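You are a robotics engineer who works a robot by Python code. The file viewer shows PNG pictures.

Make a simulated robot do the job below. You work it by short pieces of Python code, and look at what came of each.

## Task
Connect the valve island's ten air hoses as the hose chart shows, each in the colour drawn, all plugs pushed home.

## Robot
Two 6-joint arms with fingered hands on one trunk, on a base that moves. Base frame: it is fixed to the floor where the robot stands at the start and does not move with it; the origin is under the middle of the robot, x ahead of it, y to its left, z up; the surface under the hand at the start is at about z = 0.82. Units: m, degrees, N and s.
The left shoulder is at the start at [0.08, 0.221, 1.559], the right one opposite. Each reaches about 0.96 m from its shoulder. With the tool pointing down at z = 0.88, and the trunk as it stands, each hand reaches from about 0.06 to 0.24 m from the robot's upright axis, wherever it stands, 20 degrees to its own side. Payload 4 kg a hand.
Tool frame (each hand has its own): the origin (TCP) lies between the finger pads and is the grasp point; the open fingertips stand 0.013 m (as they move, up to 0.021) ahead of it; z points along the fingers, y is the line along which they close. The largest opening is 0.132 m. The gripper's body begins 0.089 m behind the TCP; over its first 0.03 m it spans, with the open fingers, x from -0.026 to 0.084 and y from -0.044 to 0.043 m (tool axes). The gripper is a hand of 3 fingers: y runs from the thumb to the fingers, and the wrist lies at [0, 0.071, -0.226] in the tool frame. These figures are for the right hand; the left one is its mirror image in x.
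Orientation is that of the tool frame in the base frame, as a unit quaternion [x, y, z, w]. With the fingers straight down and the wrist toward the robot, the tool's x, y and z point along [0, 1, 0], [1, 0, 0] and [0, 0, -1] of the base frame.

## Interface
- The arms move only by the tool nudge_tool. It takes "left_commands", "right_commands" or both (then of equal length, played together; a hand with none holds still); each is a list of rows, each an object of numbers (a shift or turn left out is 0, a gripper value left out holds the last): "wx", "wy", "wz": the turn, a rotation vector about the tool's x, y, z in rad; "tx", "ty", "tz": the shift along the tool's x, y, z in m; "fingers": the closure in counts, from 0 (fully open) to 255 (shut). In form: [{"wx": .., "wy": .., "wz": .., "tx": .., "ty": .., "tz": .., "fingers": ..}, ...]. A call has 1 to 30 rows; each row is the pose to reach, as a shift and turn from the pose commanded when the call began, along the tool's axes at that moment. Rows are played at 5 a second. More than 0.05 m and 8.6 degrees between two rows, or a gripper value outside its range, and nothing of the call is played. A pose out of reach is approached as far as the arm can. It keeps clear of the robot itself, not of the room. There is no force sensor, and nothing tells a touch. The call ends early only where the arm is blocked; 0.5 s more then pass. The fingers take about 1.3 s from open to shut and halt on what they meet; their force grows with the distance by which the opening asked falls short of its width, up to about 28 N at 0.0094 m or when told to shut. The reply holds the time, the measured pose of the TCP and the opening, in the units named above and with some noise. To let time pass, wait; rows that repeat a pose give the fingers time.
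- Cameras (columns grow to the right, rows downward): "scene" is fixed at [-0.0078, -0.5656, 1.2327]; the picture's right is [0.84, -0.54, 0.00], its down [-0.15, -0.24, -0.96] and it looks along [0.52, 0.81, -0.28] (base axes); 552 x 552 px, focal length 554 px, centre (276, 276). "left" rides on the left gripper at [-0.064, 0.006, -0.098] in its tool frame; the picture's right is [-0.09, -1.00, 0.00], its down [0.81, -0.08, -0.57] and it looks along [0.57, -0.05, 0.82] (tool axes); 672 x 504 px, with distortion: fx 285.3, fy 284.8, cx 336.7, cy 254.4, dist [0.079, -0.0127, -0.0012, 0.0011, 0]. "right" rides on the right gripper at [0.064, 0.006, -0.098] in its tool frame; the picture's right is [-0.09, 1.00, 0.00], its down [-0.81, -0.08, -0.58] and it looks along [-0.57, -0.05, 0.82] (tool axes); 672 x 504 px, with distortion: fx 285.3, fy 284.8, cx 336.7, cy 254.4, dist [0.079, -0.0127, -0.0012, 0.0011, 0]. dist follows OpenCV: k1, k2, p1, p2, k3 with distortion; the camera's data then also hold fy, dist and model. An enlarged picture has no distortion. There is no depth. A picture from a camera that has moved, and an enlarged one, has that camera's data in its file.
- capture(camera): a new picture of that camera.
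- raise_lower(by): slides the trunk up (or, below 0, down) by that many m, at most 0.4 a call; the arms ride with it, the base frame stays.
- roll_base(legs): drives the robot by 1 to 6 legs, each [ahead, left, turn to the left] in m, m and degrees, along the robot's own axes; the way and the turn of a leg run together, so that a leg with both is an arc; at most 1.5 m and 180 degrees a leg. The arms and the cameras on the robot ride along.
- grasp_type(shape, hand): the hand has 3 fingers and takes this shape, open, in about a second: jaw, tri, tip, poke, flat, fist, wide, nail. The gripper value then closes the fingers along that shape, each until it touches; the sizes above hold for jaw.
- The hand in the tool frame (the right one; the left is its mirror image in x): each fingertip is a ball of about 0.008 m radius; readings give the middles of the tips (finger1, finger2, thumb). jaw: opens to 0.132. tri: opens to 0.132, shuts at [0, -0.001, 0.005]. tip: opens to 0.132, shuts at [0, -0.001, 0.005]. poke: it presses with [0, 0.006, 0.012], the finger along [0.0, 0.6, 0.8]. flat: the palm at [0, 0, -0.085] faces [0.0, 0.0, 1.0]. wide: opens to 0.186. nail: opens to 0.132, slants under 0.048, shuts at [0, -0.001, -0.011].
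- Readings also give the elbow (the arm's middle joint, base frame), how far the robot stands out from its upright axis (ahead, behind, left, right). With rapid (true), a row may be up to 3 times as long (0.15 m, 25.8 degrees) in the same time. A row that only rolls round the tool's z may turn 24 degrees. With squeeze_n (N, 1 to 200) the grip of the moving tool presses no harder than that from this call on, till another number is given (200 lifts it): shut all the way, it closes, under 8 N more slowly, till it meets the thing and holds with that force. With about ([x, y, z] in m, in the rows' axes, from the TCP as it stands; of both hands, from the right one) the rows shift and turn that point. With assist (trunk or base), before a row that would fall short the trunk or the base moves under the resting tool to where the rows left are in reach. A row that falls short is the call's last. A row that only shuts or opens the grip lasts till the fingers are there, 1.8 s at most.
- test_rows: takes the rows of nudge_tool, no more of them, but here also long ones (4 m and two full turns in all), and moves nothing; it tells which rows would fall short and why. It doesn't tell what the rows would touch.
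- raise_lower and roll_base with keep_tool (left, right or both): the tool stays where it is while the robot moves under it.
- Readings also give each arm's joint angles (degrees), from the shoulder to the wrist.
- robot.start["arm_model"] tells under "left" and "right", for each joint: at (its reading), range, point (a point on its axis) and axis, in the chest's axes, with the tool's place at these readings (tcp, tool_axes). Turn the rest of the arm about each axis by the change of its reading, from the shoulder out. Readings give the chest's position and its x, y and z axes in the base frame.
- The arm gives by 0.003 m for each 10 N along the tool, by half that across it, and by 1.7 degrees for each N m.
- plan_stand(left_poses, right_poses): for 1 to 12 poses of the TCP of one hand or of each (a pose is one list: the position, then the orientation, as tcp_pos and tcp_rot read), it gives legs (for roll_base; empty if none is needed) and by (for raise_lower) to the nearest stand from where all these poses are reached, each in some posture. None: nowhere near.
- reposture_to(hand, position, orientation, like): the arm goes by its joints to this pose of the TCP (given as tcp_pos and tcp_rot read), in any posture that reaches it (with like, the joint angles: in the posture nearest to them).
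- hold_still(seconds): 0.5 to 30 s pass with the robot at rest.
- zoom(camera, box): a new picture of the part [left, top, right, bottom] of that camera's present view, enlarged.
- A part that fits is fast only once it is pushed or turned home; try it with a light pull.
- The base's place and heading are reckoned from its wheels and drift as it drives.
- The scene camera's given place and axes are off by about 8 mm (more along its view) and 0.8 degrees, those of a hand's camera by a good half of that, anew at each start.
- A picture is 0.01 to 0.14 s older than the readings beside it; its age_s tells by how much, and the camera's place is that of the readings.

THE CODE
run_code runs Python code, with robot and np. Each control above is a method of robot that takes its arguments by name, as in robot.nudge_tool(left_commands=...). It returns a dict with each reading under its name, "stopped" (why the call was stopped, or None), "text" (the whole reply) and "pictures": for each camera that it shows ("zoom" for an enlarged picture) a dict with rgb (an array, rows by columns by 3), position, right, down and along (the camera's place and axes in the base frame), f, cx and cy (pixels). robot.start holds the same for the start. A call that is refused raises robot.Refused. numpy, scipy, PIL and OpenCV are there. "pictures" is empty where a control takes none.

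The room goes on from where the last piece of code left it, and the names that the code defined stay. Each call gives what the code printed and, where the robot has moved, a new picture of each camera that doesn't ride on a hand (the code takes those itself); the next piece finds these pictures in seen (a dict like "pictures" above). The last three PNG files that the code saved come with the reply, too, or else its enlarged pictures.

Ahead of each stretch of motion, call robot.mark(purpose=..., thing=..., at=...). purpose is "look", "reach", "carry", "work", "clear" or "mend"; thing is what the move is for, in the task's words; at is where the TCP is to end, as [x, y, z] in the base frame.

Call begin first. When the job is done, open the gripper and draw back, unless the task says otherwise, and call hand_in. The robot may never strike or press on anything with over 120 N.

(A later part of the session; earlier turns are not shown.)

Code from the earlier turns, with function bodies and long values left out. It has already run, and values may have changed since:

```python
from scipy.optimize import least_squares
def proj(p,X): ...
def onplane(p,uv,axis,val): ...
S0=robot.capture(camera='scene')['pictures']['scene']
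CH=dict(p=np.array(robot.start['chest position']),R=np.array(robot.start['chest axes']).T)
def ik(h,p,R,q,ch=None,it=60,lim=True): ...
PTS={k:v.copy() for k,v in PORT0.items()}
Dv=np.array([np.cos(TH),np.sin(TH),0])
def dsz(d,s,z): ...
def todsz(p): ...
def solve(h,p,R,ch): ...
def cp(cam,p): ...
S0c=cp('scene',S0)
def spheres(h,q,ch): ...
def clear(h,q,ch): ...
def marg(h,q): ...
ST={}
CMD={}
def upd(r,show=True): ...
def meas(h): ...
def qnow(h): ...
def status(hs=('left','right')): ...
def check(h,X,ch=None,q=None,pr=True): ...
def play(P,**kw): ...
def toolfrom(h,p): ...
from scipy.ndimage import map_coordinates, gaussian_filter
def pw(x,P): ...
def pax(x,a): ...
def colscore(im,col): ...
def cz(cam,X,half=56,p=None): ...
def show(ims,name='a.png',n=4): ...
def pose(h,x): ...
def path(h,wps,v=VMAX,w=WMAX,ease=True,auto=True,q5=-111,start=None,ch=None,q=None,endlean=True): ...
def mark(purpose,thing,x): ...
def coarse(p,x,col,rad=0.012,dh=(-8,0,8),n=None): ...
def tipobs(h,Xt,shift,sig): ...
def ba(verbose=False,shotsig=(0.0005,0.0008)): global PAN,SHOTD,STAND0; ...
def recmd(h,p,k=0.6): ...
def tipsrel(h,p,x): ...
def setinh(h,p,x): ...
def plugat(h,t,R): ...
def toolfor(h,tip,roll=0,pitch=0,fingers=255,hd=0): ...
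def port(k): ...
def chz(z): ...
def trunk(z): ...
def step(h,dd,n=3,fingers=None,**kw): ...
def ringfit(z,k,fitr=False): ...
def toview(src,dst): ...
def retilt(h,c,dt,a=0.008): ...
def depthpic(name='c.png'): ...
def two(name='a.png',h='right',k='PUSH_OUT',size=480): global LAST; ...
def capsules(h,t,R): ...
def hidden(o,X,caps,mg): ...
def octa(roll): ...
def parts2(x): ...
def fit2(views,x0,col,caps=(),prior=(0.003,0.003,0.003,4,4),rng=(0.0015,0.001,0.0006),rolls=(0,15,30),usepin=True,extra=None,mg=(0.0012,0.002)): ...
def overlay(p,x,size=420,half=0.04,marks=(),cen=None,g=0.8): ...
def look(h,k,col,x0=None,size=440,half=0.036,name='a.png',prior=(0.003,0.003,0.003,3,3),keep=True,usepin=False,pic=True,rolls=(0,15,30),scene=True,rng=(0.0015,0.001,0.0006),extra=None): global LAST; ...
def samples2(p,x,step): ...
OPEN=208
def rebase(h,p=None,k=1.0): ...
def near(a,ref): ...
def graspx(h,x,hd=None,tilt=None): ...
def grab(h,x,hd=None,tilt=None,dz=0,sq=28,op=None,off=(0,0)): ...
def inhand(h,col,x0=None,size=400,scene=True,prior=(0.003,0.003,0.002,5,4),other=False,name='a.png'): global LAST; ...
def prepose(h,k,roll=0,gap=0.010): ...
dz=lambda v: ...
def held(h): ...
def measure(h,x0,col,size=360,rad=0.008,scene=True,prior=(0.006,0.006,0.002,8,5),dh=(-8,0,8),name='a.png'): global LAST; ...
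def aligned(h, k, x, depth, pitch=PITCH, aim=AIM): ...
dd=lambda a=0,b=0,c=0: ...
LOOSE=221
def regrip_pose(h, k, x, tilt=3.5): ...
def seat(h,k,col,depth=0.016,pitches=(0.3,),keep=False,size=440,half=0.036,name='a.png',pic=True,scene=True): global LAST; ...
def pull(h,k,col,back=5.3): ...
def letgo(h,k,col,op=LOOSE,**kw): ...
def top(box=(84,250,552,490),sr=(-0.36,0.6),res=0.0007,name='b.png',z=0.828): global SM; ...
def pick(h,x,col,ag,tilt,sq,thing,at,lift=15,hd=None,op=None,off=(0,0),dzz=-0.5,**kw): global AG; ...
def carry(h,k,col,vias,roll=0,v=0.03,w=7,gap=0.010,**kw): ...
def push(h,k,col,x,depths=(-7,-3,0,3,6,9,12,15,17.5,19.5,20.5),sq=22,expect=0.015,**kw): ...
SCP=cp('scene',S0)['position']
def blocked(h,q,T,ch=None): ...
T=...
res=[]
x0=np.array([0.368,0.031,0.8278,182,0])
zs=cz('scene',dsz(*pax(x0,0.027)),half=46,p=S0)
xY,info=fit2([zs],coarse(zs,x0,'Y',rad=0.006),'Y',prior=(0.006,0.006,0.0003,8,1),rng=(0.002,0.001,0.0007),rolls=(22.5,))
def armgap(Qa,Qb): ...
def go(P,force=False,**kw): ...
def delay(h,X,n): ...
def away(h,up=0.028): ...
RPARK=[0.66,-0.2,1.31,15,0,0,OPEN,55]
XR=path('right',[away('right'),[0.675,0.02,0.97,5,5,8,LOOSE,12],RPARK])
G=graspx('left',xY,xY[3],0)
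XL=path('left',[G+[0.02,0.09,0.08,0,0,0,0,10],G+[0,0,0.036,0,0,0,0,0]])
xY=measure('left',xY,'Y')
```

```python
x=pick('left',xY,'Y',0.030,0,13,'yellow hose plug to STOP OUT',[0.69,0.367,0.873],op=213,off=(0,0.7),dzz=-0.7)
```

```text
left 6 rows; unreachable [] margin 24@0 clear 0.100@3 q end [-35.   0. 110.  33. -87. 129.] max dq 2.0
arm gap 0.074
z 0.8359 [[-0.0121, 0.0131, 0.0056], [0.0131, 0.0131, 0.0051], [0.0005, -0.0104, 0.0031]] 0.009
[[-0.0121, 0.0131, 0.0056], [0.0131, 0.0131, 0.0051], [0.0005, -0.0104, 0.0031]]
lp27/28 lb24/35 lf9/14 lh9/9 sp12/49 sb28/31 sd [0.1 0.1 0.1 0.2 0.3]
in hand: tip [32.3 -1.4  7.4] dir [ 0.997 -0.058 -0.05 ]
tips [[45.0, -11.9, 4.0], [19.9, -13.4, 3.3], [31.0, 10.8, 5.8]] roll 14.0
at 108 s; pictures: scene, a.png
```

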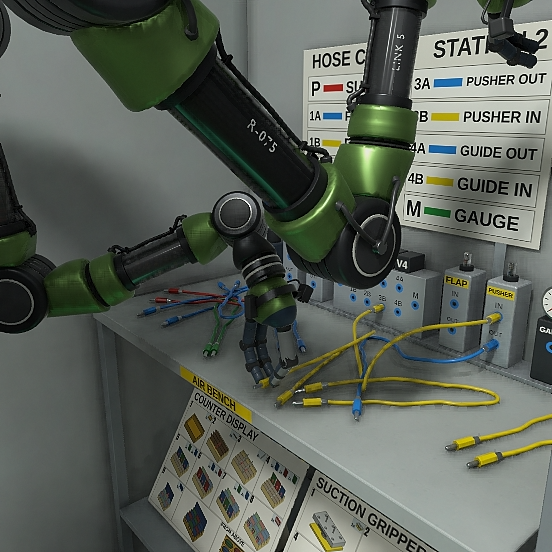

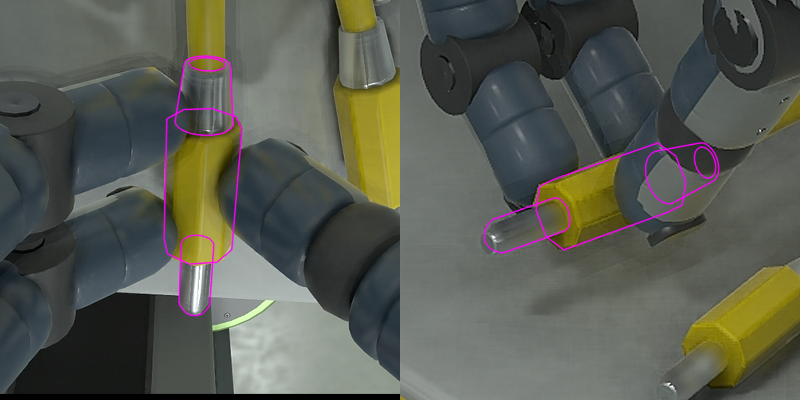

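```python
def fit2(views,x0,col,caps=(),prior=(0.003,0.003,0.003,4,4),rng=(0.0015,0.001,0.0006),rolls=(0,15,30),usepin=True,extra=None,mg=(0.0012,0.002),nui=None,nui0=(0,0,0)):
    global NUI
    SC=[gaussian_filter(colscore(p['rgb'],col),0.8) for p in views]; GI=[gaussian_filter(p['rgb'].astype('f4'),(1,1,0)) for p in views]
    x0=np.array(x0,float); c0=pax(x0,0.0288); best=None; nui0=np.array(nui0,float)
    def vw(i,y):
        if i or nui is None: return views[i]
        q=dict(views[0]); q['position']=q['position']+y[6:9]; return q
    for rl in (rolls if len(x0)==5 else [x0[5]]):
        x=np.r_[x0[:5],rl,nui0 if nui else []]
        for it,rg in enumerate(rng):
            G=[]
            for vi,(sc,gi) in enumerate(zip(SC,GI)):
                p=vw(vi,x); mm=np.linalg.norm(dsz(*c0)-p['position'])/p['f']; N=max(3,int(rg/mm)); ts=np.arange(-N-2,N+2.1,0.5); tt=ts[4:-4]; Hh,Ww=sc.shape
                for name,(pol,I,J,T,Q,Nn,X3) in samples2(p,x,max(2.5,0.0008/mm)).items():
                    if name=='pin' and not(usepin and it>0): continue
                    ok=(Q[:,0]>3)&(Q[:,0]<Ww-3)&(Q[:,1]>3)&(Q[:,1]<Hh-3)
                    if len(caps): ok&=~hidden(p['position'],X3,caps,mg[1] if vi else mg[0])
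                    M=[]
                    for k in np.where(ok)[0]:
                        c=(Q[k]+ts[:,None]*Nn[k]-0.5).T[::-1]
                        if pol: v=map_coordinates(sc,c,order=1,mode='nearest'); g=pol*(v[:-8]-v[8:]); thr=0.35
                        else:
                            v=np.stack([map_coordinates(gi[...,m],c,order=1,mode='nearest') for m in range(3)],1); g=np.linalg.norm(v[:-8]-v[8:],axis=1)/100; g=np.minimum(g,0.3+0.1*g); thr=0.12
                        m=int((g*np.exp(-0.5*(tt/N/0.9)**2)).argmax())
                        if g[m]<thr: continue
                        sl=slice(max(m-4,0),m+5); w_=np.clip(g[sl]-0.6*g[m],0,None); M.append((k,Q[k]+Nn[k]*(tt[sl]@w_/w_.sum())))
                    if M: K=np.array([m[0] for m in M]); G.append((vi,name,mm,I[K],J[K],T[K],np.array([m[1] for m in M]),Nn[K],ok.sum()))
            def f(y,raw=False):
                P=parts2(y); r=[]
                for vi,name,mm,i,j,t,q,n,_ in G:
                    U=proj(vw(vi,y),pw(y,P[name])); r.append(((U[i]+(U[j]-U[i])*t[:,None]-q)*n).sum(1)*mm/max(0.00025,rg/4))
                if raw: return r
                e=np.concatenate(r+[[0.]]); return np.r_[0.6*np.sign(e)*np.sqrt(np.log1p(e*e)),np.r_[pax(y,0.0288)-c0,y[3:5]-x0[3:5]]/prior,(y[5]-rl)/15,extra(y) if extra else [],(y[6:9]-nui0)/nui if nui else []]
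            s=least_squares(f,x,x_scale=np.r_[1e-3,1e-3,1e-3,1,1,5,[1e-3]*(3 if nui else 0)]); x=s.x
        rr=f(x,True); score=sum(np.exp(-0.5*r*r).sum() for r in rr)
        if best is None or score>best[0]:
            sd=np.sqrt(np.diag(np.linalg.inv(s.jac.T@s.jac)))
            best=(score,x,' '.join('%s%s%d/%d'%(views[g[0]].get('cam','?')[0],g[1][0],int((np.abs(r)<1.2).sum()),g[8]) for g,r in zip(G,rr))+' sd %s'%(sd[:5]*[1000,1000,1000,1,1]).round(1))
    NUI=best[1][6:9] if nui else np.zeros(3)
    return best[1][:6],best[2]
def inhand(h,col,x0=None,size=380,scene=True,prior=(0.003,0.003,0.002,5,4),name='a.png'):
    p=robot.capture(camera=h)['pictures'][h]; t,R=toolfrom(h,p); x0=plugat(h,t,R) if x0 is None else np.array(x0[:5]); X=dsz(*pax(x0,0.027))
    zr=cz(h,X,half=80,p=p); zs=cz('scene',X,half=46,p=S0); V=[zr]+([zs] if scene else []); n0=0.5*(meas(h)[0]-t)
    x,info=fit2(V,x0,col,capsules(h,t+n0,R),prior=prior,rng=(0.002,0.0012,0.0007),rolls=(22.5,7,37),nui=0.0007,nui0=n0)
    zr['position']=zr['position']+NUI; p=dict(p); p['position']=p['position']+NUI
    print(info,'shift',(todsz(NUI)*1000).round(1)); setinh(h,p,x); print('tips',tipsrel(h,p,x).round(1).tolist(),'roll',x[5].round(0))
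    show([overlay(v,x,size,0.036) for v in V],name)
    global LAST; LAST=dict(p=p,zr=zr,zs=zs,x=x,t=t+NUI,R=R); return x
x=inhand('left','Y')
```

```text
lp27/27 lb23/32 lf2/13 lh9/9 sp30/49 sb28/33 sd [0.4 0.5 0.4 0.3 0.5] shift [-0.9 -0.2 -0. ]
in hand: tip [32.2 -1.3  7.8] dir [ 0.998 -0.058 -0.027]
tips [[45.0, -11.8, 3.4], [19.9, -13.2, 3.3], [31.0, 11.0, 5.5]] roll 15.0
at 108 s; pictures: a.png
```

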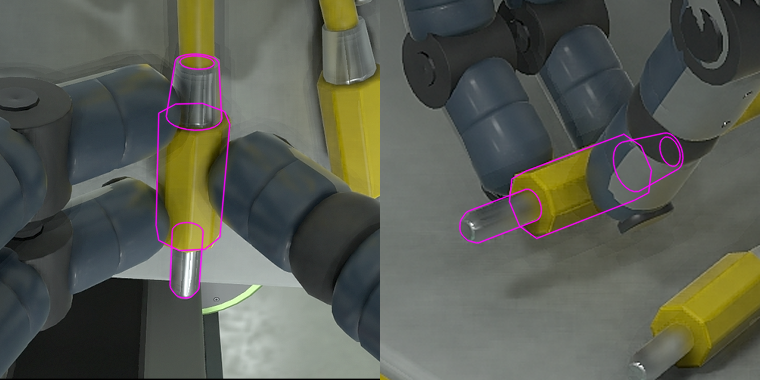

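```python
x=carry('left','STOP_OUT','Y',[[0.42,0.06,0.91,168,0,0,255],[0.50,0.22,0.95,120,0,0,255],[0.62,0.345,0.92,50,0,-6,255]],roll=12,v=0.035,w=7.5,size=480)
```

```text
left 31 rows; unreachable [] margin 4@21 clear 0.031@30 q end [   3.   37.   65.  -28.  -98. -102.] max dq 10.0
arm gap 0.076
[[-0.0124, 0.0035, 0.0048], [0.0123, 0.0044, 0.0032], [-0.0001, -0.0003, 0.0014]]
Traceback (most recent call last):
  File "code85", line 2, in <module>
    x=carry('left','STOP_OUT','Y',[[0.42,0.06,0.91,168,0,0,255],[0.50,0.22,0.95,120,0,0,255],[0.62,0.345,0.92,50,0,-6,255]],roll=12,v=0.035,w=7.5,size=480)
  File "code77", line 5, in carry
    go({h:X}); print(ST[h+'_fingertips']); assert held(h)
                                                  ~~~~^^^
AssertionError
at 116 s; pictures: scene
```

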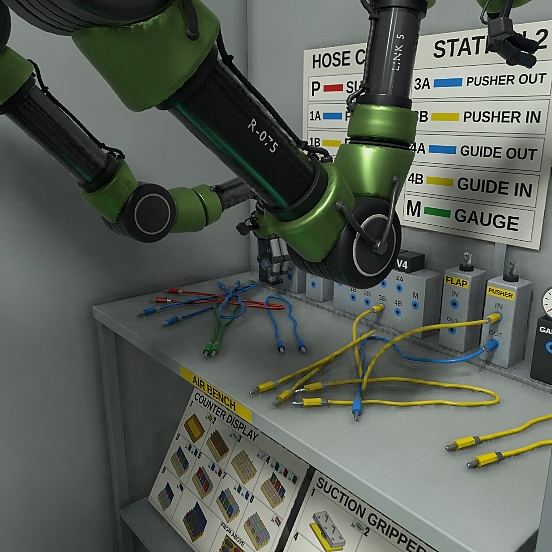

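```python
def sceneplug(x0,col,rad=0.015,dh=(-20,-10,0,10,20),prior=(0.008,0.008,0.0004,10,2),name='b.png',size=360):
    x0=np.array(x0,float); zs=cz('scene',dsz(*pax(x0,0.027)),half=46,p=S0)
    x,info=fit2([zs],coarse(zs,x0,col,rad=rad,dh=dh),col,prior=prior,rng=(0.003,0.0015,0.0008),rolls=(22.5,)); print(x.round(4),info); show([overlay(zs,x,size,0.06)],name); return x
print(todsz(onplane(S0c if False else cp('scene',S0),(264,387),2,0.828)))
xY=sceneplug([0.366,0.037,0.8278,175,0],'Y')
```

```text
[0.3978 0.0454 0.828 ]
[  0.3707   0.0465   0.8272 174.2733  -1.2316  30.6479] sp47/51 sb66/86 sd [0.5 0.7 0.5 0.7 0.5]
at 116 s; pictures: b.png
```

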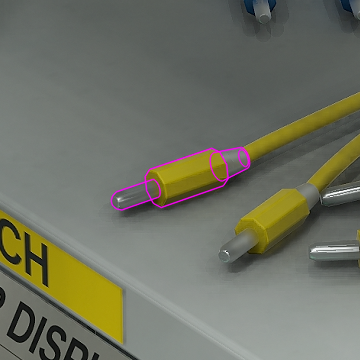

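```python
ZJAW=0.8352; ZNAIL=0.8204; ZG=ZNAIL
AG=0.032; G=graspx('left',xY,xY[3],0); G[6]=211
mark('mend','yellow hose plug',G)
upd(robot.grasp_type(shape='nail',hand='left')); CMD['left'][6]=0
X=path('left',[[0.62,0.33,0.915,45,0,-6,120],[0.48,0.15,0.90,135,0,0,211],G+[0,0,0.04,0,0,0,0,0]]); go({'left':X}); print(ST['left_fingertips'],ST['left_gripper_width'])
def capsules(h,t,R):
    C=[]; T=np.array(ST[h+'_fingertips']); nail=T[0,2]<-0.003
    for f_ in T[:2]:
        j1=f_+([0,0.0232,-0.004] if nail else [0,0.0158,-0.016]); j2=j1+([0,0.019,-0.027] if nail else [0,0.0115,-0.0315]); C+=[(f_,j1,0.008),(j1,j2,0.009),(j2,np.array([f_[0],0.03,-0.09]),0.011)]
    f_=T[2]; j2=f_+([0,-0.038,-0.037] if nail else [0,-0.029,-0.047]); C+=[(f_+[0,0.001,0.001],j2,0.0085),(j2,np.array([0,-0.03,-0.09]),0.012)]
    return [(t+R@a_,t+R@b_,r) for a_,b_,r in C]
def measure(h,x0,col,size=340,rad=0.008,scene=True,prior=(0.006,0.006,0.002,8,5),dh=(-8,0,8),name='a.png'):
    p=robot.capture(camera=h)['pictures'][h]; t,R=toolfrom(h,p); x0=np.array(x0[:5],float); X=dsz(*pax(x0,0.027))
    zr=cz(h,X,half=66,p=p); zs=cz('scene',X,half=46,p=S0); x1=coarse(zr,x0,col,rad=rad,dh=dh); n0=0.5*(meas(h)[0]-t)
    x,info=fit2([zr,zs] if scene else [zr],x1,col,capsules(h,t,R),prior=prior,rng=(0.0025,0.0012,0.0007),rolls=(22.5,),nui=0.0008,nui0=n0)
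    zr['position']=zr['position']+NUI
    print(info,'shift',(todsz(NUI)*1000).round(1),'\n plug',x.round(4),'centre z',pax(x,0.0288)[2].round(4)); show([overlay(zr,x,size,0.055),overlay(zs,x,size,0.055)],name)
    global LAST; LAST=dict(p=p,zr=zr,zs=zs,x=x,t=t+NUI,R=R); return x
xY=measure('left',xY,'Y')
```

```text
left 28 rows; unreachable [] margin 4@7 clear 0.040@0 q end [-33.   2. 114.  34. -93. 126.] max dq 9.0
[[-0.0116, 0.019, -0.0116], [0.0119, 0.0189, -0.0116], [-0.0003, -0.0198, -0.0119]] 0.0232
lp25/29 lb75/79 lf3/17 lh9/9 sp24/50 sb57/86 sd [0.4 0.6 0.4 0.2 0.3] shift [-1.6 -0.2  0.6] 
 plug [  0.3707   0.0454   0.8279 176.323    0.1033  23.4255] centre z 0.8278
at 123 s; pictures: scene, a.png
```

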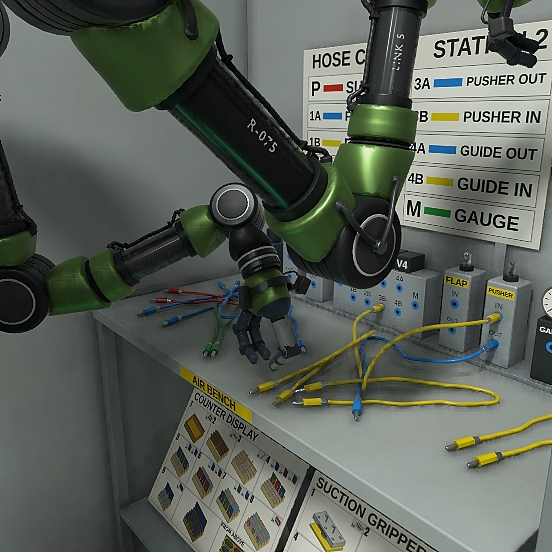

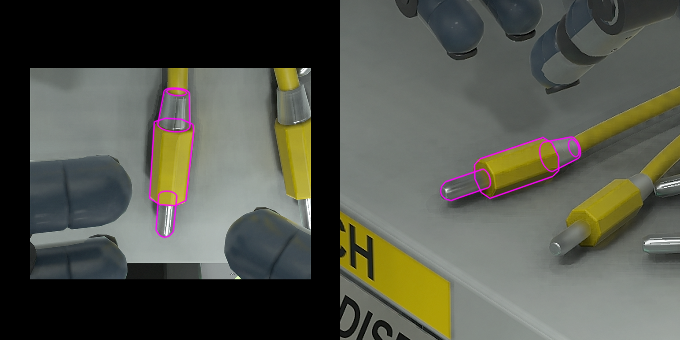

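```python
def descend(h,x,ag,tilt=0,hd=None,dzz=-0.7,off=(0,0)):
    global AG; AG=ag; G=graspx(h,x,near(x[3],CMD[h][3]) if hd is None else hd,tilt); t=todsz(LAST['t']); c=CMD[h]; G[6]=c[6]
    G[:2]+=c[:2]-t[:2]+np.array(off)/1000; G[2]+=c[2]-t[2]+dzz/1000
    go({h:path(h,[G+[0,0,0.016,0,0,0,0,0],G],v=0.016,auto=False)}); print('z',meas(h)[0][2].round(4),'cmd-true at hover',(c[2]-t[2]).round(4),'cmd',G[2].round(4),ST[h+'_fingertips'])
ZG=ZNAIL=0.819
descend('left',xY,0.031)
x=inhand('left','Y',xY,size=500)
```

```text
left 5 rows; unreachable [] margin 23@0 clear 0.083@4 q end [-33.  -0. 108.  34. -86. 124.] max dq 2.0
z 0.8192 cmd-true at hover 0.0008 cmd 0.8191 [[-0.0116, 0.019, -0.0116], [0.0119, 0.0189, -0.0116], [-0.0003, -0.0198, -0.0119]]
lp21/23 lb71/76 lf10/20 lh9/9 sp26/51 sb45/61 sd [0.4 0.5 0.3 0.2 0.3] shift [-0.9  0.9  0.5]
in hand: tip [31.3  0.2 -9. ] dir [ 1.    -0.003 -0.014]
tips [[42.9, -18.6, 3.2], [19.4, -18.6, 2.9], [31.5, 20.1, 3.3]] roll 32.0
at 124 s; pictures: scene, a.png
```

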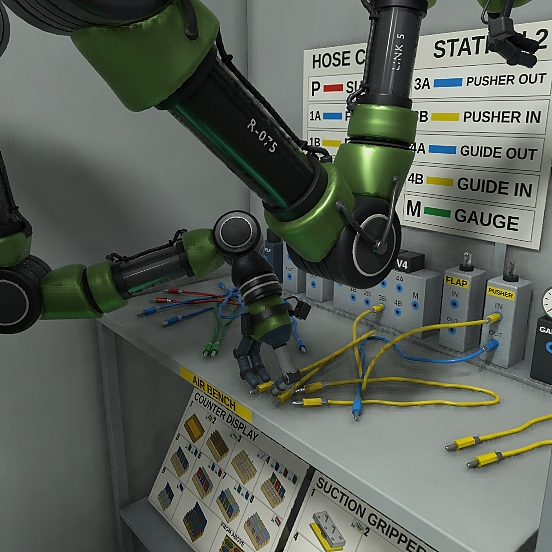

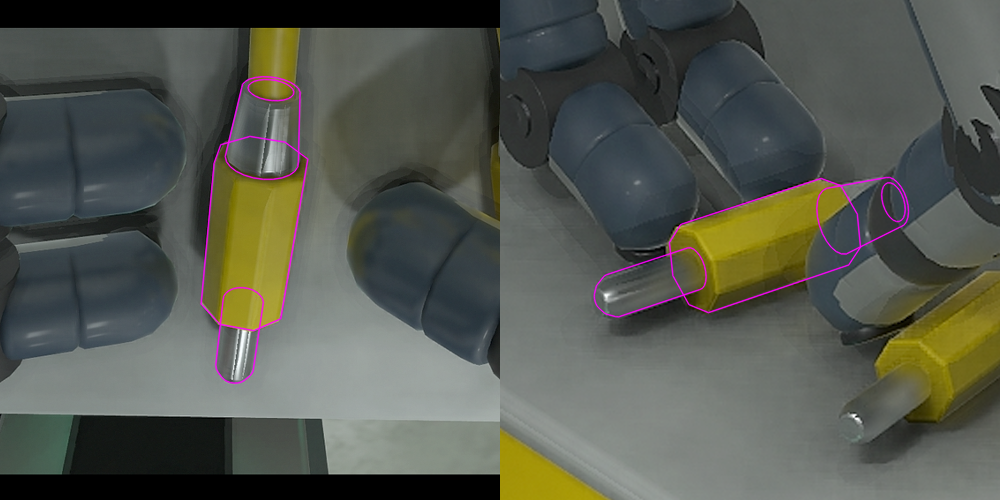

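```python
c=CMD['left']+dz(-1.0); c2=c.copy(); c2[6]=255
play({'left':np.array([c,c2])},squeeze_n=5); print(meas('left')[0][2],ST['left_fingertips'],ST['left_gripper_width'])
x=inhand('left','Y',x,size=420,name='b.png')
mark('carry','yellow hose plug to STOP OUT',[0.69,0.367,0.86])
play({'left':np.array([c2+dz(3),c2+dz(9),c2+dz(17)])}); print(ST['left_fingertips'],ST['left_gripper_width'])
x=inhand('left','Y',size=420)
```

```text
0.8175 [[-0.0116, 0.0116, -0.0109], [0.0123, 0.0114, -0.0106], [-0.0003, -0.0144, -0.0129]] 0.0094
lp20/23 lb36/40 lf3/14 lh10/10 sp33/51 sb29/46 sd [0.4 0.5 0.4 0.2 0.3] shift [ 0.7  0.1 -1.3]
in hand: tip [ 32.3  -2.9 -10.1] dir [ 0.999 -0.039 -0.013]
tips [[44.4, -12.8, 1.4], [20.5, -13.5, 0.8], [32.1, 12.7, 3.2]] roll 32.0
[[-0.0116, 0.0116, -0.0109], [0.0123, 0.0114, -0.0106], [-0.0004, -0.0138, -0.0119]] 0.0086
lp20/23 lb41/41 lf4/15 lh9/9 sp42/50 sb47/47 sd [0.4 0.5 0.3 0.2 0.3] shift [-1.6  0.9 -0.4]
in hand: tip [32.4 -3.2 -9.5] dir [ 0.999 -0.05  -0.017]
tips [[44.7, -12.6, 2.2], [20.8, -13.6, 1.5], [32.2, 12.2, 3.0]] roll 28.0
at 126 s; pictures: scene, b.png, a.png
```

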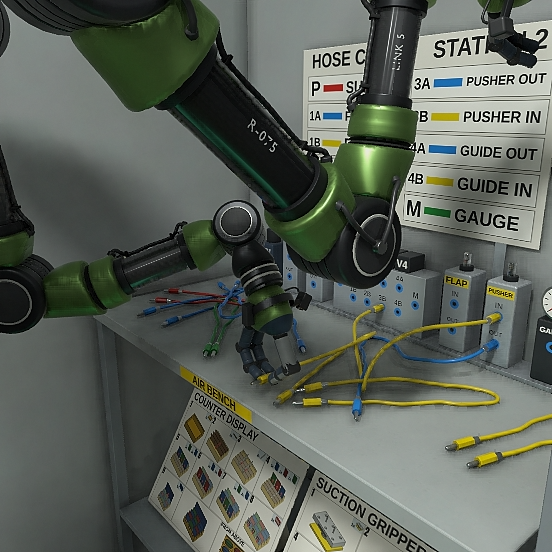

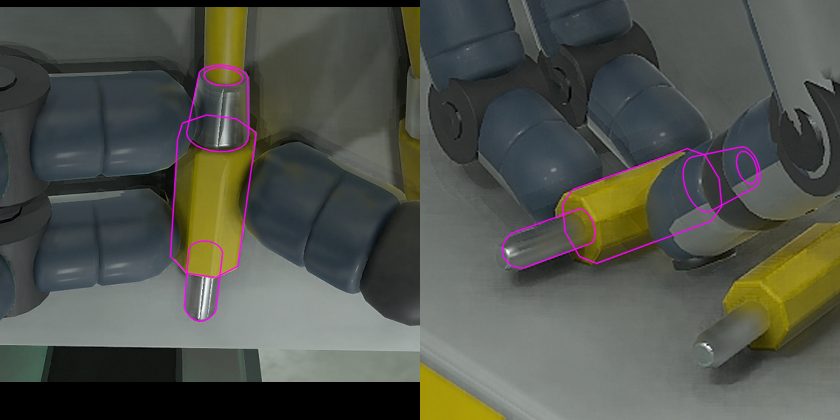

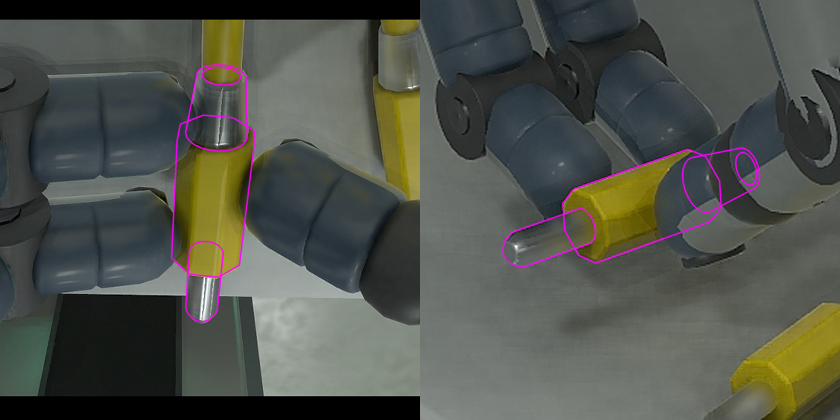

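```python
def carry(h,k,col,vias,roll=0,v=0.03,w=7,gap=0.010,split=(),sq=None,**kw):
    global REST
    rebase(h,LAST['p']); pre=prepose(h,k,roll,gap); pre[3]=near(pre[3],0)
    X=path(h,list(vias)+[pre],v=v,w=w); assert X[-1,7]<0.05,X[:,7]
    b,Q=check(h,X); assert not b; o='left' if h=='right' else 'right'; g=armgap(*((Q,qnow(o)[None]) if h=='left' else (qnow(o)[None],Q))); assert g>0.015,g
    cuts=[0]+[int(len(X)*f) for f in split]+[len(X)]
    for a_,b_ in zip(cuts[:-1],cuts[1:]):
        play({h:X[a_:b_]},**({'squeeze_n':sq} if sq else {})); print(ST[h+'_fingertips']); assert held(h)
    return look(h,k,col,usepin=True,keep=True,prior=(0.002,0.002,0.002,2,2),rolls=(22,7,37),**kw)
x=carry('left','STOP_OUT','Y',[[0.42,0.07,0.895,168,0,0,255],[0.50,0.22,0.935,120,0,0,255],[0.62,0.345,0.905,50,0,-6,255]],roll=12,v=0.035,w=7.5,size=480,split=(0.25,),sq=12)
```

```text
left 30 rows; unreachable [] margin 4@21 clear 0.033@29 q end [  2.  37.  63. -28. -96. -99.] max dq 10.0
[[-0.0118, 0.0061, -0.0133], [0.0118, 0.0055, -0.0136], [0.0, -0.0067, -0.0144]]
Traceback (most recent call last):
  File "code90", line 11, in <module>
    x=carry('left','STOP_OUT','Y',[[0.42,0.07,0.895,168,0,0,255],[0.50,0.22,0.935,120,0,0,255],[0.62,0.345,0.905,50,0,-6,255]],roll=12,v=0.035,w=7.5,size=480,split=(0.25,),sq=12)
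  File "code90", line 9, in carry
    play({h:X[a_:b_]},**({'squeeze_n':sq} if sq else {})); print(ST[h+'_fingertips']); assert held(h)
                                                                                              ~~~~^^^
AssertionError
at 128 s; pictures: scene
```

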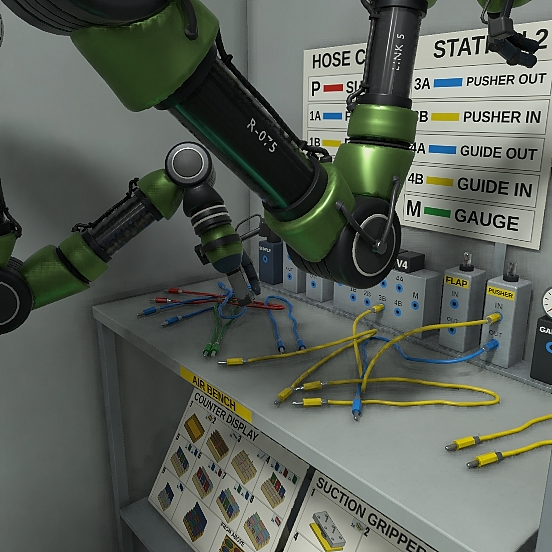

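```python
print(CMD['left']); top((150,300,400,430),(-0.12,0.36),res=0.0006,name='c.png')
a_=todsz(onplane(cp('scene',S0),(219,362.5),2,0.828));b_=todsz(onplane(cp('scene',S0),(248,359),2,0.828)); print(a_,b_)
xY=sceneplug([*a_,np.degrees(np.arctan2(*(a_-b_)[[1,0]]))%360,0],'Y')
```

```text
[  0.4616   0.1524   0.9263 143.4212   0.       0.     255.      30.1141]
[0.3944 0.1616 0.828 ] [0.44   0.1412 0.828 ]
[  0.39     0.1593   0.829  151.7636   1.7385   6.7212] sp14/53 sb82/86 sd [0.7 1.  0.6 1.9 0.9]
at 128 s; pictures: c.png, b.png
```

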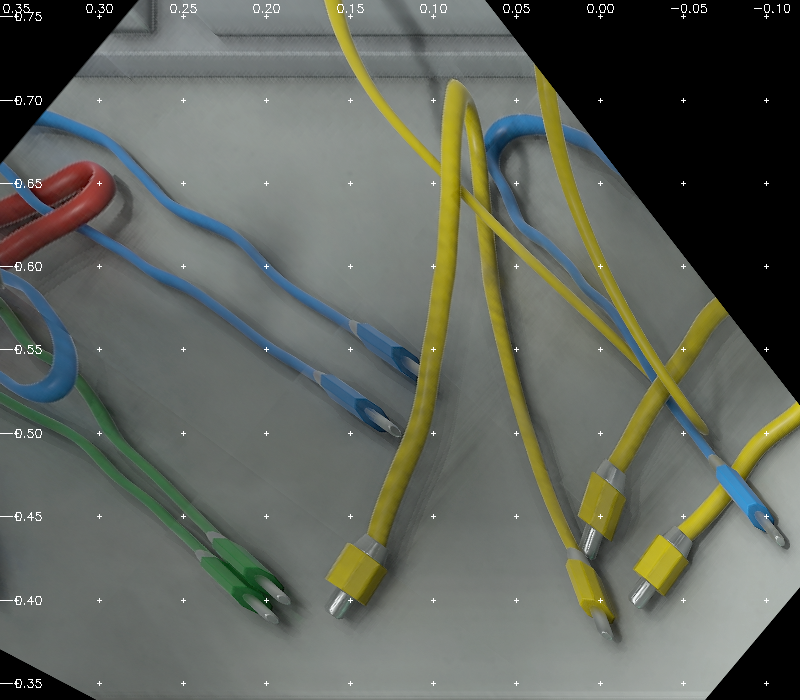

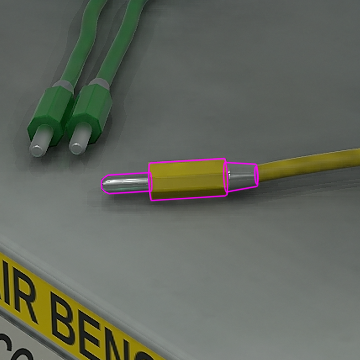

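```python
AG=0.0285; G=graspx('left',xY,xY[3],0); G[6]=255; pre=prepose('left','STOP_OUT',12)
for z in(1.35,1.43,1.47,1.52):
    ch=chz(z); q=solve('left',*pose('left',G),ch)
    if q is None: print(z,'no pick'); continue
    X=path('left',[[0.43,0.175,0.85,140,0,0,255],[0.50,0.26,0.87,100,0,0,255],[0.61,0.345,0.875,45,3,-6,255],pre],start=G,ch=ch,q=q,q5=-112.5); print(z,q.round(0),X[:,7].round(0)); check('left',X,ch,q); check('right',CMD['right'][None],ch)
```

```text
1.35 [ -17.   -0.  108.   42. -111.   94.] [ 3. 10. 17. 22. 26. 31. 35. 38. 41. 42. 43. 42. 39. 36. 32. 27. 23. 18. 13.  8.  4.  0.  0.  0.  0.]
left 25 rows; unreachable [] margin 2@16 clear 0.033@24 q end [  2.  37.  63. -28. -96. -99.] max dq 9.0
right 1 rows; unreachable [] margin 15@0 clear 0.147@0 q end [   1.   41.  129.  -38. -100. -118.] max dq 0
1.43 [ -17.   -1.   96.   40. -101.   84.] [ 2.  6. 11. 15. 20. 24. 27. 30. 31. 31. 29. 26. 22. 17. 12.  7.  3.  0.  0.  0.  0.  0.  0.]
left 23 rows; unreachable [] margin 2@12 clear 0.033@22 q end [  2.  38.  48. -28. -84. -93.] max dq 9.0
right 1 rows; unreachable [] margin 24@0 clear 0.147@0 q end [   1.   29.  130.  -37.  -91. -111.] max dq 0
1.47 [-17.  -1.  89.  39. -96.  80.] [ 0.  1.  5.  9. 14. 18. 21. 24. 25. 24. 22. 19. 15. 10.  5.  1.  0.  0.  0.  0.  0.  0.  0.]
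left 23 rows; unreachable [] margin 2@10 clear 0.033@22 q end [  2.  41.  35. -29. -75. -88.] max dq 9.0
right 1 rows; unreachable [] margin 29@0 clear 0.147@0 q end [   1.   23.  130.  -38.  -86. -107.] max dq 0
1.52 [-17.   1.  78.  39. -89.  75.] [ 0.  0.  0.  2.  7. 10. 13. 15. 15. 13. 10.  5.  1.  0.  0.  0.  0.  0.  0.  2.  3.  4.]
left 22 rows; unreachable [21] margin 2@5 clear 0.050@21 q end [  2.  47.  13. -33. -59. -78.] max dq 9.0
right 1 rows; unreachable [] margin 36@0 clear 0.147@0 q end [   1.   16.  128.  -38.  -79. -101.] max dq 0
at 128 s; pictures: none, as the robot has not moved
```

```python
def trunk(z,keep='both'):
    z0=CH['p'][2]; upd(robot.raise_lower(by=float(z-z0),keep_tool=keep))
    for h in CMD:
        if keep not in('both',h): CMD[h][2]+=CH['p'][2]-z0
    print('trunk',CH['p'][2],[((todsz(meas(h)[0])-CMD[h][:3])*1000).round(1) for h in CMD])
G[6]=211; mark('mend','yellow hose plug',G); trunk(1.475,'left')
go({'left':path('left',[G+[0,0,0.04,0,0,0,0,0]],q5=-112.5)})
xY=measure('left',xY,'Y',name='b.png')
ZG=ZNAIL=0.8178
descend('left',xY,0.0285)
x=inhand('left','Y',xY,size=420)
```

```text
trunk 1.4731 [array([-0.6, -0.7,  0.5]), array([2. , 2. , 1.3])]
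left 6 rows; unreachable [] margin 15@5 clear 0.123@5 q end [ -17.   -2.   96.   40. -100.   84.] max dq 5.0
lp24/30 lb73/80 lf3/18 lh9/9 sp41/46 sb72/87 sd [0.4 0.6 0.4 0.2 0.3] shift [ 0.5 -0.6 -0.2] 
 plug [  0.3915   0.1619   0.8279 148.1338   0.579    8.3159] centre z 0.8276
left 5 rows; unreachable [] margin 15@0 clear 0.081@4 q end [-17.  -0.  87.  39. -97.  77.] max dq 3.0
z 0.817 cmd-true at hover -0.0 cmd 0.8171 [[-0.0123, 0.0192, -0.0105], [0.0122, 0.0187, -0.0113], [0.0007, -0.0197, -0.0124]]
lp23/23 lb70/77 lf13/20 lh9/9 sp39/46 sb15/15 sd [0.4 0.5 0.3 0.2 0.5] shift [-0.3  1.3  0.3]
in hand: tip [ 28.8   0.8 -10.1] dir [ 1.     0.005 -0.009]
tips [[41.0, -18.6, 0.8], [16.5, -18.0, 1.4], [28.1, 20.3, 2.6]] roll 34.0
at 134 s; pictures: scene, b.png, a.png
```

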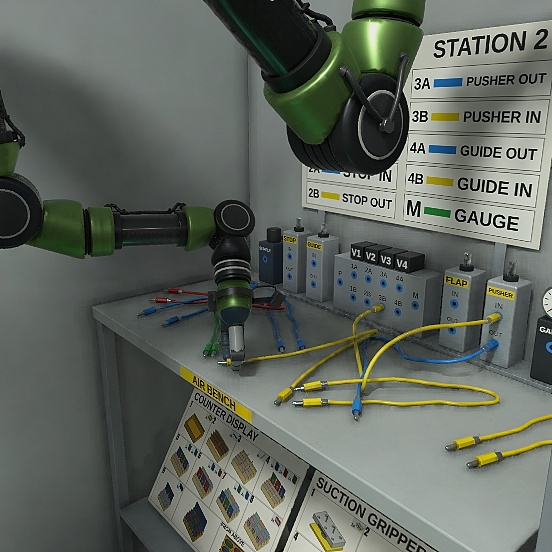

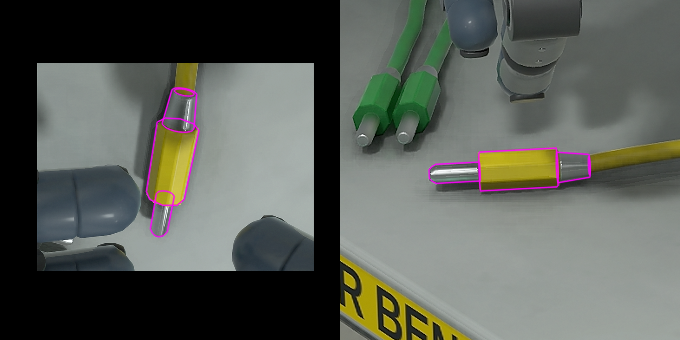

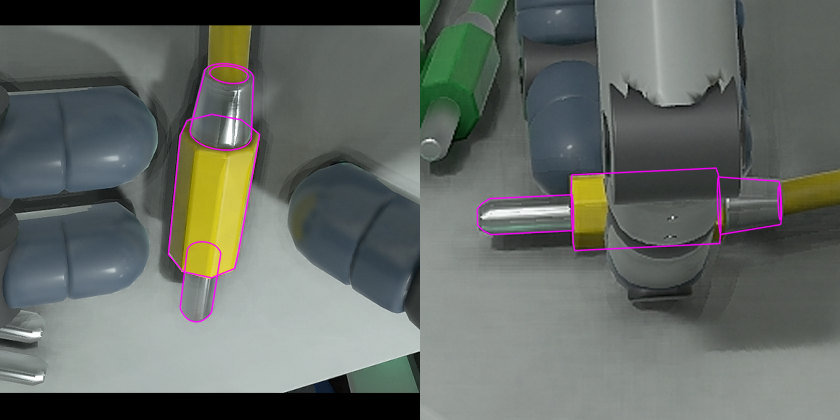

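```python
c=CMD['left']+dz(-1.0); c2=c.copy(); c2[6]=255
play({'left':np.array([c,c2])},squeeze_n=6); print(meas('left')[0][2],ST['left_fingertips'],ST['left_gripper_width'])
mark('carry','yellow hose plug to STOP OUT',[0.69,0.367,0.86])
play({'left':np.array([c2+dz(3),c2+dz(9),c2+dz(17)])},squeeze_n=9); print(ST['left_fingertips'],ST['left_gripper_width'])
x=inhand('left','Y',size=420)
```

```text
0.8165 [[-0.0123, 0.0116, -0.0111], [0.0117, 0.0121, -0.0116], [0.0002, -0.0135, -0.0135]] 0.0106
[[-0.0123, 0.0116, -0.0111], [0.0117, 0.0121, -0.0116], [0.0005, -0.0124, -0.0131]] 0.0088
lp23/23 lb37/39 lf6/15 lh9/9 sp23/46 sb18/32 sd [0.4 0.5 0.3 0.3 0.4] shift [-0.2 -0.1 -0.1]
in hand: tip [ 29.   -1.9 -10.5] dir [ 1.    -0.007 -0.012]
tips [[41.3, -13.2, 1.1], [17.3, -13.9, 1.3], [28.4, 10.7, 2.9]] roll 35.0
at 137 s; pictures: scene, a.png
```

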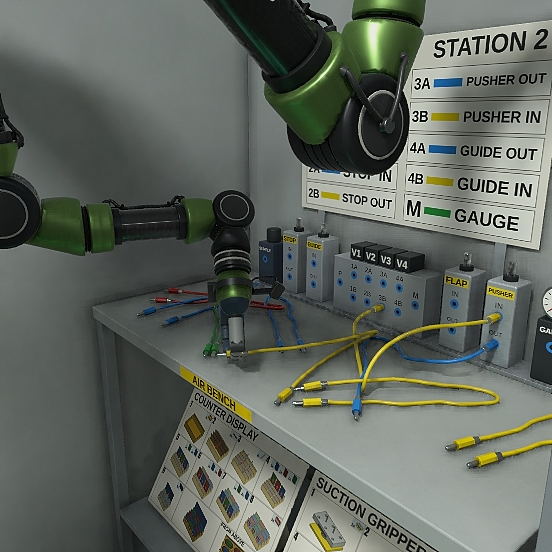

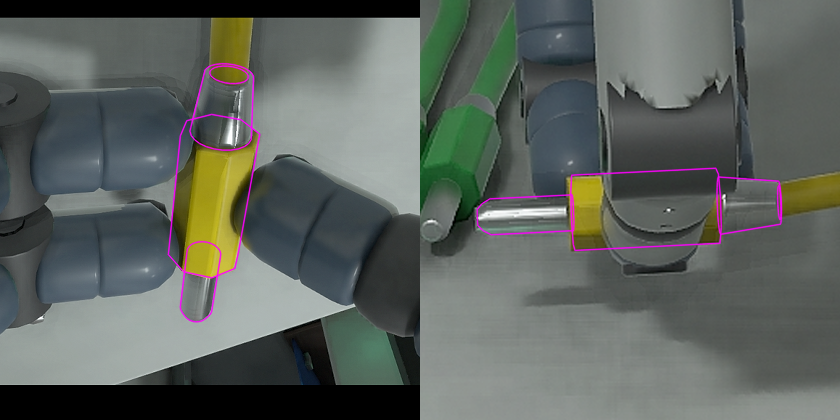

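```python
_path=path
def path(h,wps,q5=-112.5,**kw): return _path(h,wps,q5=q5,**kw)
x=carry('left','STOP_OUT','Y',[[0.435,0.185,0.852,138,0,0,255],[0.505,0.265,0.868,100,0,0,255],[0.61,0.345,0.872,45,3,-6,255]],roll=12,v=0.028,w=7,size=480,split=(0.45,))
```

```text
left 25 rows; unreachable [] margin 2@10 clear 0.028@24 q end [  2.  43.  30. -29. -74. -85.] max dq 8.0
[[-0.0123, 0.0116, -0.0111], [0.0117, 0.0109, -0.0111], [0.0005, -0.0124, -0.0131]]
[[-0.0121, 0.003, -0.0121], [0.0122, 0.0032, -0.0124], [0.0005, -0.005, -0.014]]
Traceback (most recent call last):
  File "code95", line 4, in <module>
    x=carry('left','STOP_OUT','Y',[[0.435,0.185,0.852,138,0,0,255],[0.505,0.265,0.868,100,0,0,255],[0.61,0.345,0.872,45,3,-6,255]],roll=12,v=0.028,w=7,size=480,split=(0.45,))
  File "code90", line 9, in carry
    play({h:X[a_:b_]},**({'squeeze_n':sq} if sq else {})); print(ST[h+'_fingertips']); assert held(h)
                                                                                              ~~~~^^^
AssertionError
at 143 s; pictures: scene
```

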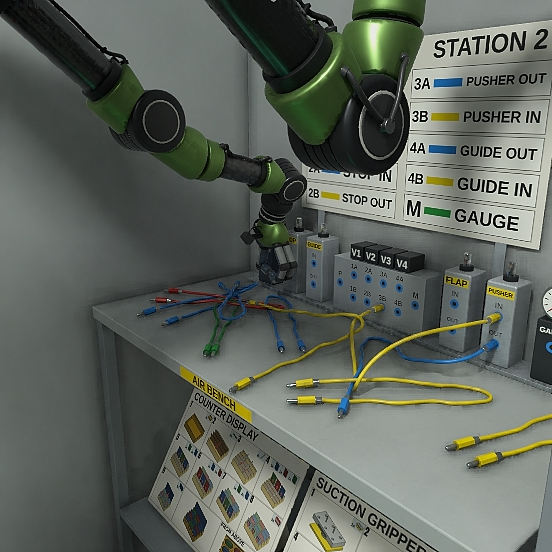

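```python
import inspect
print(status())
print(CMD)
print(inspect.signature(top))
r=robot.capture(camera='scene')
from PIL import Image
Image.fromarray(r['pictures']['scene']['rgb']).resize((1104,1104),Image.LANCZOS).save('a.png')
top()
```

```text
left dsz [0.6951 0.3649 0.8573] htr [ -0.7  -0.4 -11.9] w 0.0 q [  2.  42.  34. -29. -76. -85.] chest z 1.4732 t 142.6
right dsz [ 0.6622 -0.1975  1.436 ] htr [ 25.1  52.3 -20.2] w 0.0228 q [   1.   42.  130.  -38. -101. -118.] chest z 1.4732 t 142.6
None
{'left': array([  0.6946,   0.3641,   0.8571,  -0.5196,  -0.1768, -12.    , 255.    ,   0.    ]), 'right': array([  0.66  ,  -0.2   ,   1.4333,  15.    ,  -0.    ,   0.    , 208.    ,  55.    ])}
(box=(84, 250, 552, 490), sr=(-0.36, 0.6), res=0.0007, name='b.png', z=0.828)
at 150 s; pictures: a.png, b.png
```

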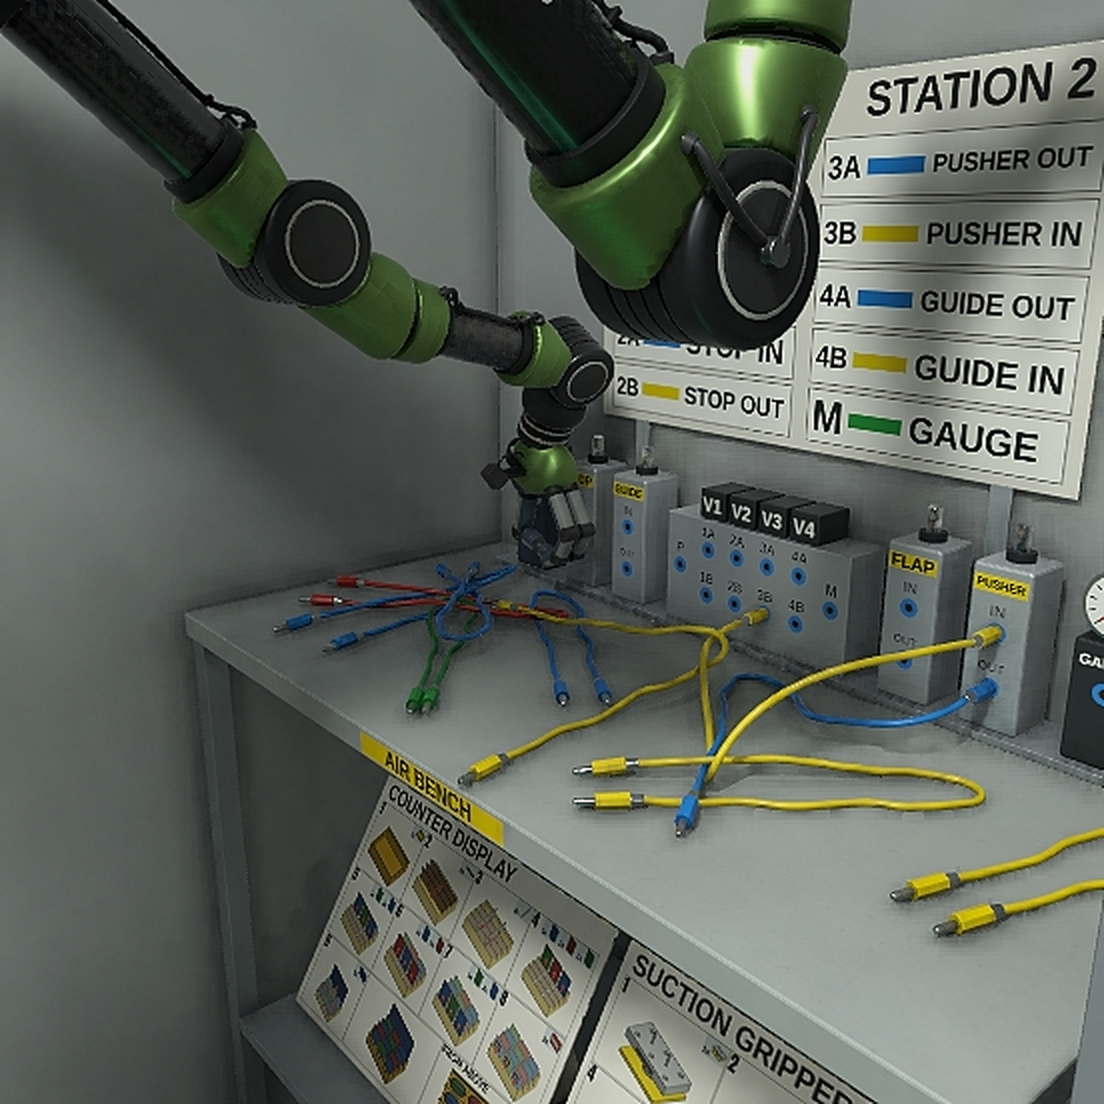

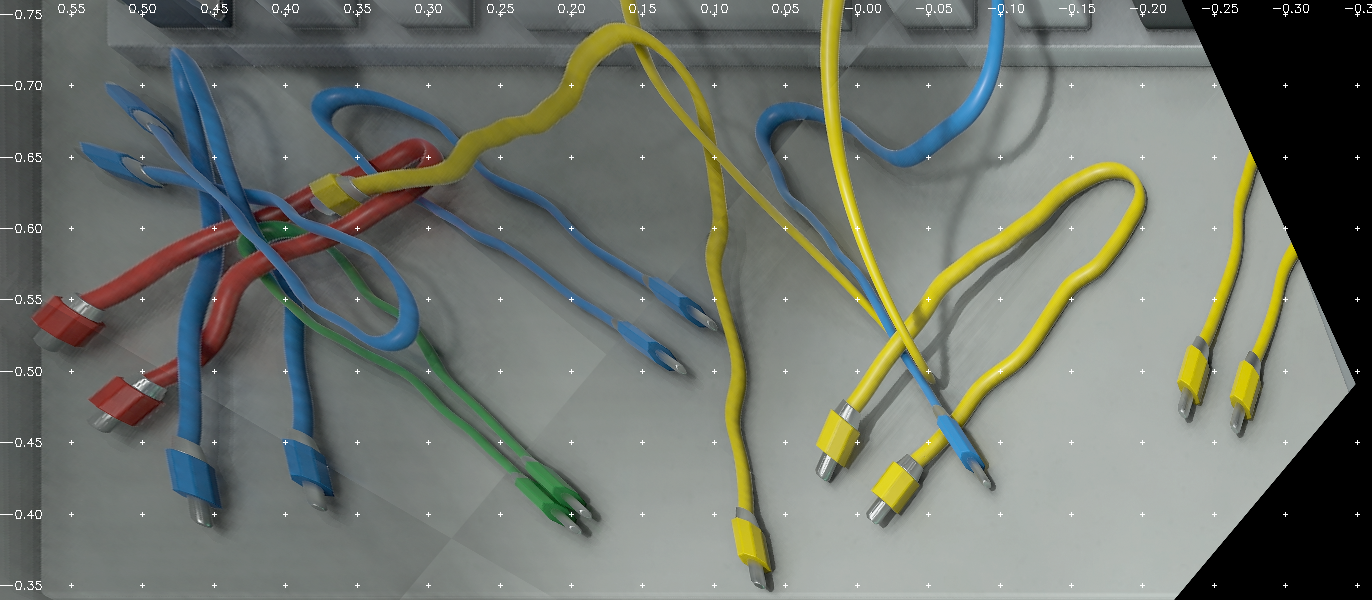

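```python
z1=robot.zoom(camera='scene',box=[320,270,412,362])
z2=robot.zoom(camera='scene',box=[210,262,302,354])
Image.fromarray(z1['pictures']['zoom']['rgb']).save('a.png')
Image.fromarray(z2['pictures']['zoom']['rgb']).save('b.png')
print(z1['pictures']['zoom']['rgb'].shape)
```

```text
save (p, name)
zoom (cam, box, name)
camR (p)
Kd (p)
ray (p, uv)
proj (p, X)
tri (obs)
onplane (p, uv, axis, val)
zraw (cam, box)
mosaic_scene (box=(84, 200, 552, 490), t=92, sc=6)
ortho (p, z=0.824, dr=(0.32, 0.78), sr=(-0.38, 0.62), res=0.0006, gr=True, step=0.05)
grid (im, xr, yr, res, step=0.05)
rod (a, t)
fk (h, q, ch=None, full=False)
ik (h, p, R, q, ch=None, it=60, lim=True)
ikall (h, p, R, ch=None, n=14)
Rdown (h, psi, tilt=0, roll=0)
vz (cam, p, X, half)
rings (p, minarea=150)
tiles (cam, box, tw=168, th=126, ov=30)
nrm (p, uv)
addobs (cam, shot, p, uv, pid, sig)
rc (r_)
match (p, uv, P)
dd (a=0, b=0, c=0)
corr (cam, pos, R, cal=None)
ba (verbose=False, shotsig=(0.0005, 0.0008))
dsz (d, s, z)
todsz (p)
chest (x, y, hd, z)
seed (h, psi)
solve (h, p, R, ch)
cp (cam, p)
ond (p, uv, d)
gam (im, g=0.7)
vline (obs)
ons (p, uv, s)
Rb (h, hd, tilt=0, roll=0)
spheres (h, q, ch)
clear (h, q, ch)
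marg (h, q)
upd (r, show=True)
meas (h)
qnow (h)
htr (h, R, near=0)
status (hs=('left', 'right'))
vzbox (cam, u, v, half)
portshots (h, skip=(), p=None, tol=0.012)
path (h, wps, q5=-112.5, **kw)
pose (h, x)
check (h, X, ch=None, q=None, pr=True)
rows (h, X, base=None)
play (P, **kw)
toolfrom (h, p)
circ (a, r)
parts (D=None)
pR (hd, pt)
pw (x, P)
pax (x, a)
colscore (im, col)
samples (p, x, name, D=None, step=5)
fitplug (views, x0, col, prior=(0.01, 0.01, 0.003, 20, 6), usepin=True, rng=(0.003, 0.0015, 0.001, 0.0006), usebody=None, mask=None)
overlay (p, x, size=420, half=0.04, marks=(), cen=None, g=0.8)
cz (cam, X, half=56, p=None)
show (ims, name='a.png', n=4)
stepcost (h, X, v, w)
mark (purpose, thing, x)
tipsdraw (h, p, pp)
crop (p, X, hp)
up (p, k)
coarse (p, x, col, rad=0.012, dh=(-8, 0, 8), n=None)
tipobs (h, Xt, shift, sig)
recmd (h, p, k=0.6)
tipsrel (h, p, x)
setinh (h, p, x)
plugat (h, t, R)
toolfor (h, tip, roll=0, pitch=0, fingers=255, hd=0)
port (k)
chz (z)
trunk (z, keep='both')
look (h, k, col, x0=None, size=440, half=0.036, name='a.png', prior=(0.003, 0.003, 0.003, 3, 3), keep=True, usepin=False, pic=True, rolls=(0, 15, 30), scene=True, rng=(0.0015, 0.001, 0.0006), extra=None)
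step (h, dd, n=3, fingers=None, **kw)
ringfit (z, k, fitr=False)
toview (src, dst)
retilt (h, c, dt, a=0.008)
depthpic (name='c.png')
two (name='a.png', h='right', k='PUSH_OUT', size=480)
capsules (h, t, R)
hidden (o, X, caps, mg)
octa (roll)
parts2 (x)
samples2 (p, x, step)
fit2 (views, x0, col, caps=(), prior=(0.003, 0.003, 0.003, 4, 4), rng=(0.0015, 0.001, 0.0006), rolls=(0, 15, 30), usepin=True, extra=None, mg=(0.0012, 0.002), nui=None, nui0=(0, 0, 0))
_ov (p, x, size=420, half=0.04, marks=(), cen=None, g=0.8)
_s2 (p, x, step)
seat (h, k, col, depth=0.016, pitches=(0.3,), keep=False, size=440, half=0.036, name='a.png', pic=True, scene=True)
rebase (h, p=None, k=1.0)
near (a, ref)
graspx (h, x, hd=None, tilt=None)
go (P, force=False, **kw)
measure (h, x0, col, size=340, rad=0.008, scene=True, prior=(0.006, 0.006, 0.002, 8, 5), dh=(-8, 0, 8), name='a.png')
grab (h, x, hd=None, tilt=None, dz=0, sq=28, op=None, off=(0, 0))
inhand (h, col, x0=None, size=380, scene=True, prior=(0.003, 0.003, 0.002, 5, 4), name='a.png')
prepose (h, k, roll=0, gap=0.01)
dz (v)
held (h)
aligned (h, k, x, depth, pitch=0.4, aim=array([ 0.    ,  0.    , -0.0004]))
regrip_pose (h, k, x, tilt=3.5)
pull (h, k, col, back=5.3)
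letgo (h, k, col, op=221, **kw)
top (box=(84, 250, 552, 490), sr=(-0.36, 0.6), res=0.0007, name='b.png', z=0.828)
pick (h, x, col, ag, tilt, sq, thing, at, lift=15, hd=None, op=None, off=(0, 0), dzz=-0.5, **kw)
push (h, k, col, x, depths=(-7, -3, 0, 3, 6, 9, 12, 15, 17.5, 19.5, 20.5), sq=22, expect=0.015, **kw)
blocked (h, q, T, ch=None)
armgap (Qa, Qb)
delay (h, X, n)
away (h, up=0.028)
sceneplug (x0, col, rad=0.015, dh=(-20, -10, 0, 10, 20), prior=(0.008, 0.008, 0.0004, 10, 2), name='b.png', size=360)
descend (h, x, ag, tilt=0, hd=None, dzz=-0.7, off=(0, 0))
_path (h, wps, v=0.044, w=8.0, ease=True, auto=True, q5=-111, start=None, ch=None, q=None, endlean=True)
(552, 552, 3)
at 152 s; pictures: a.png, b.png
```

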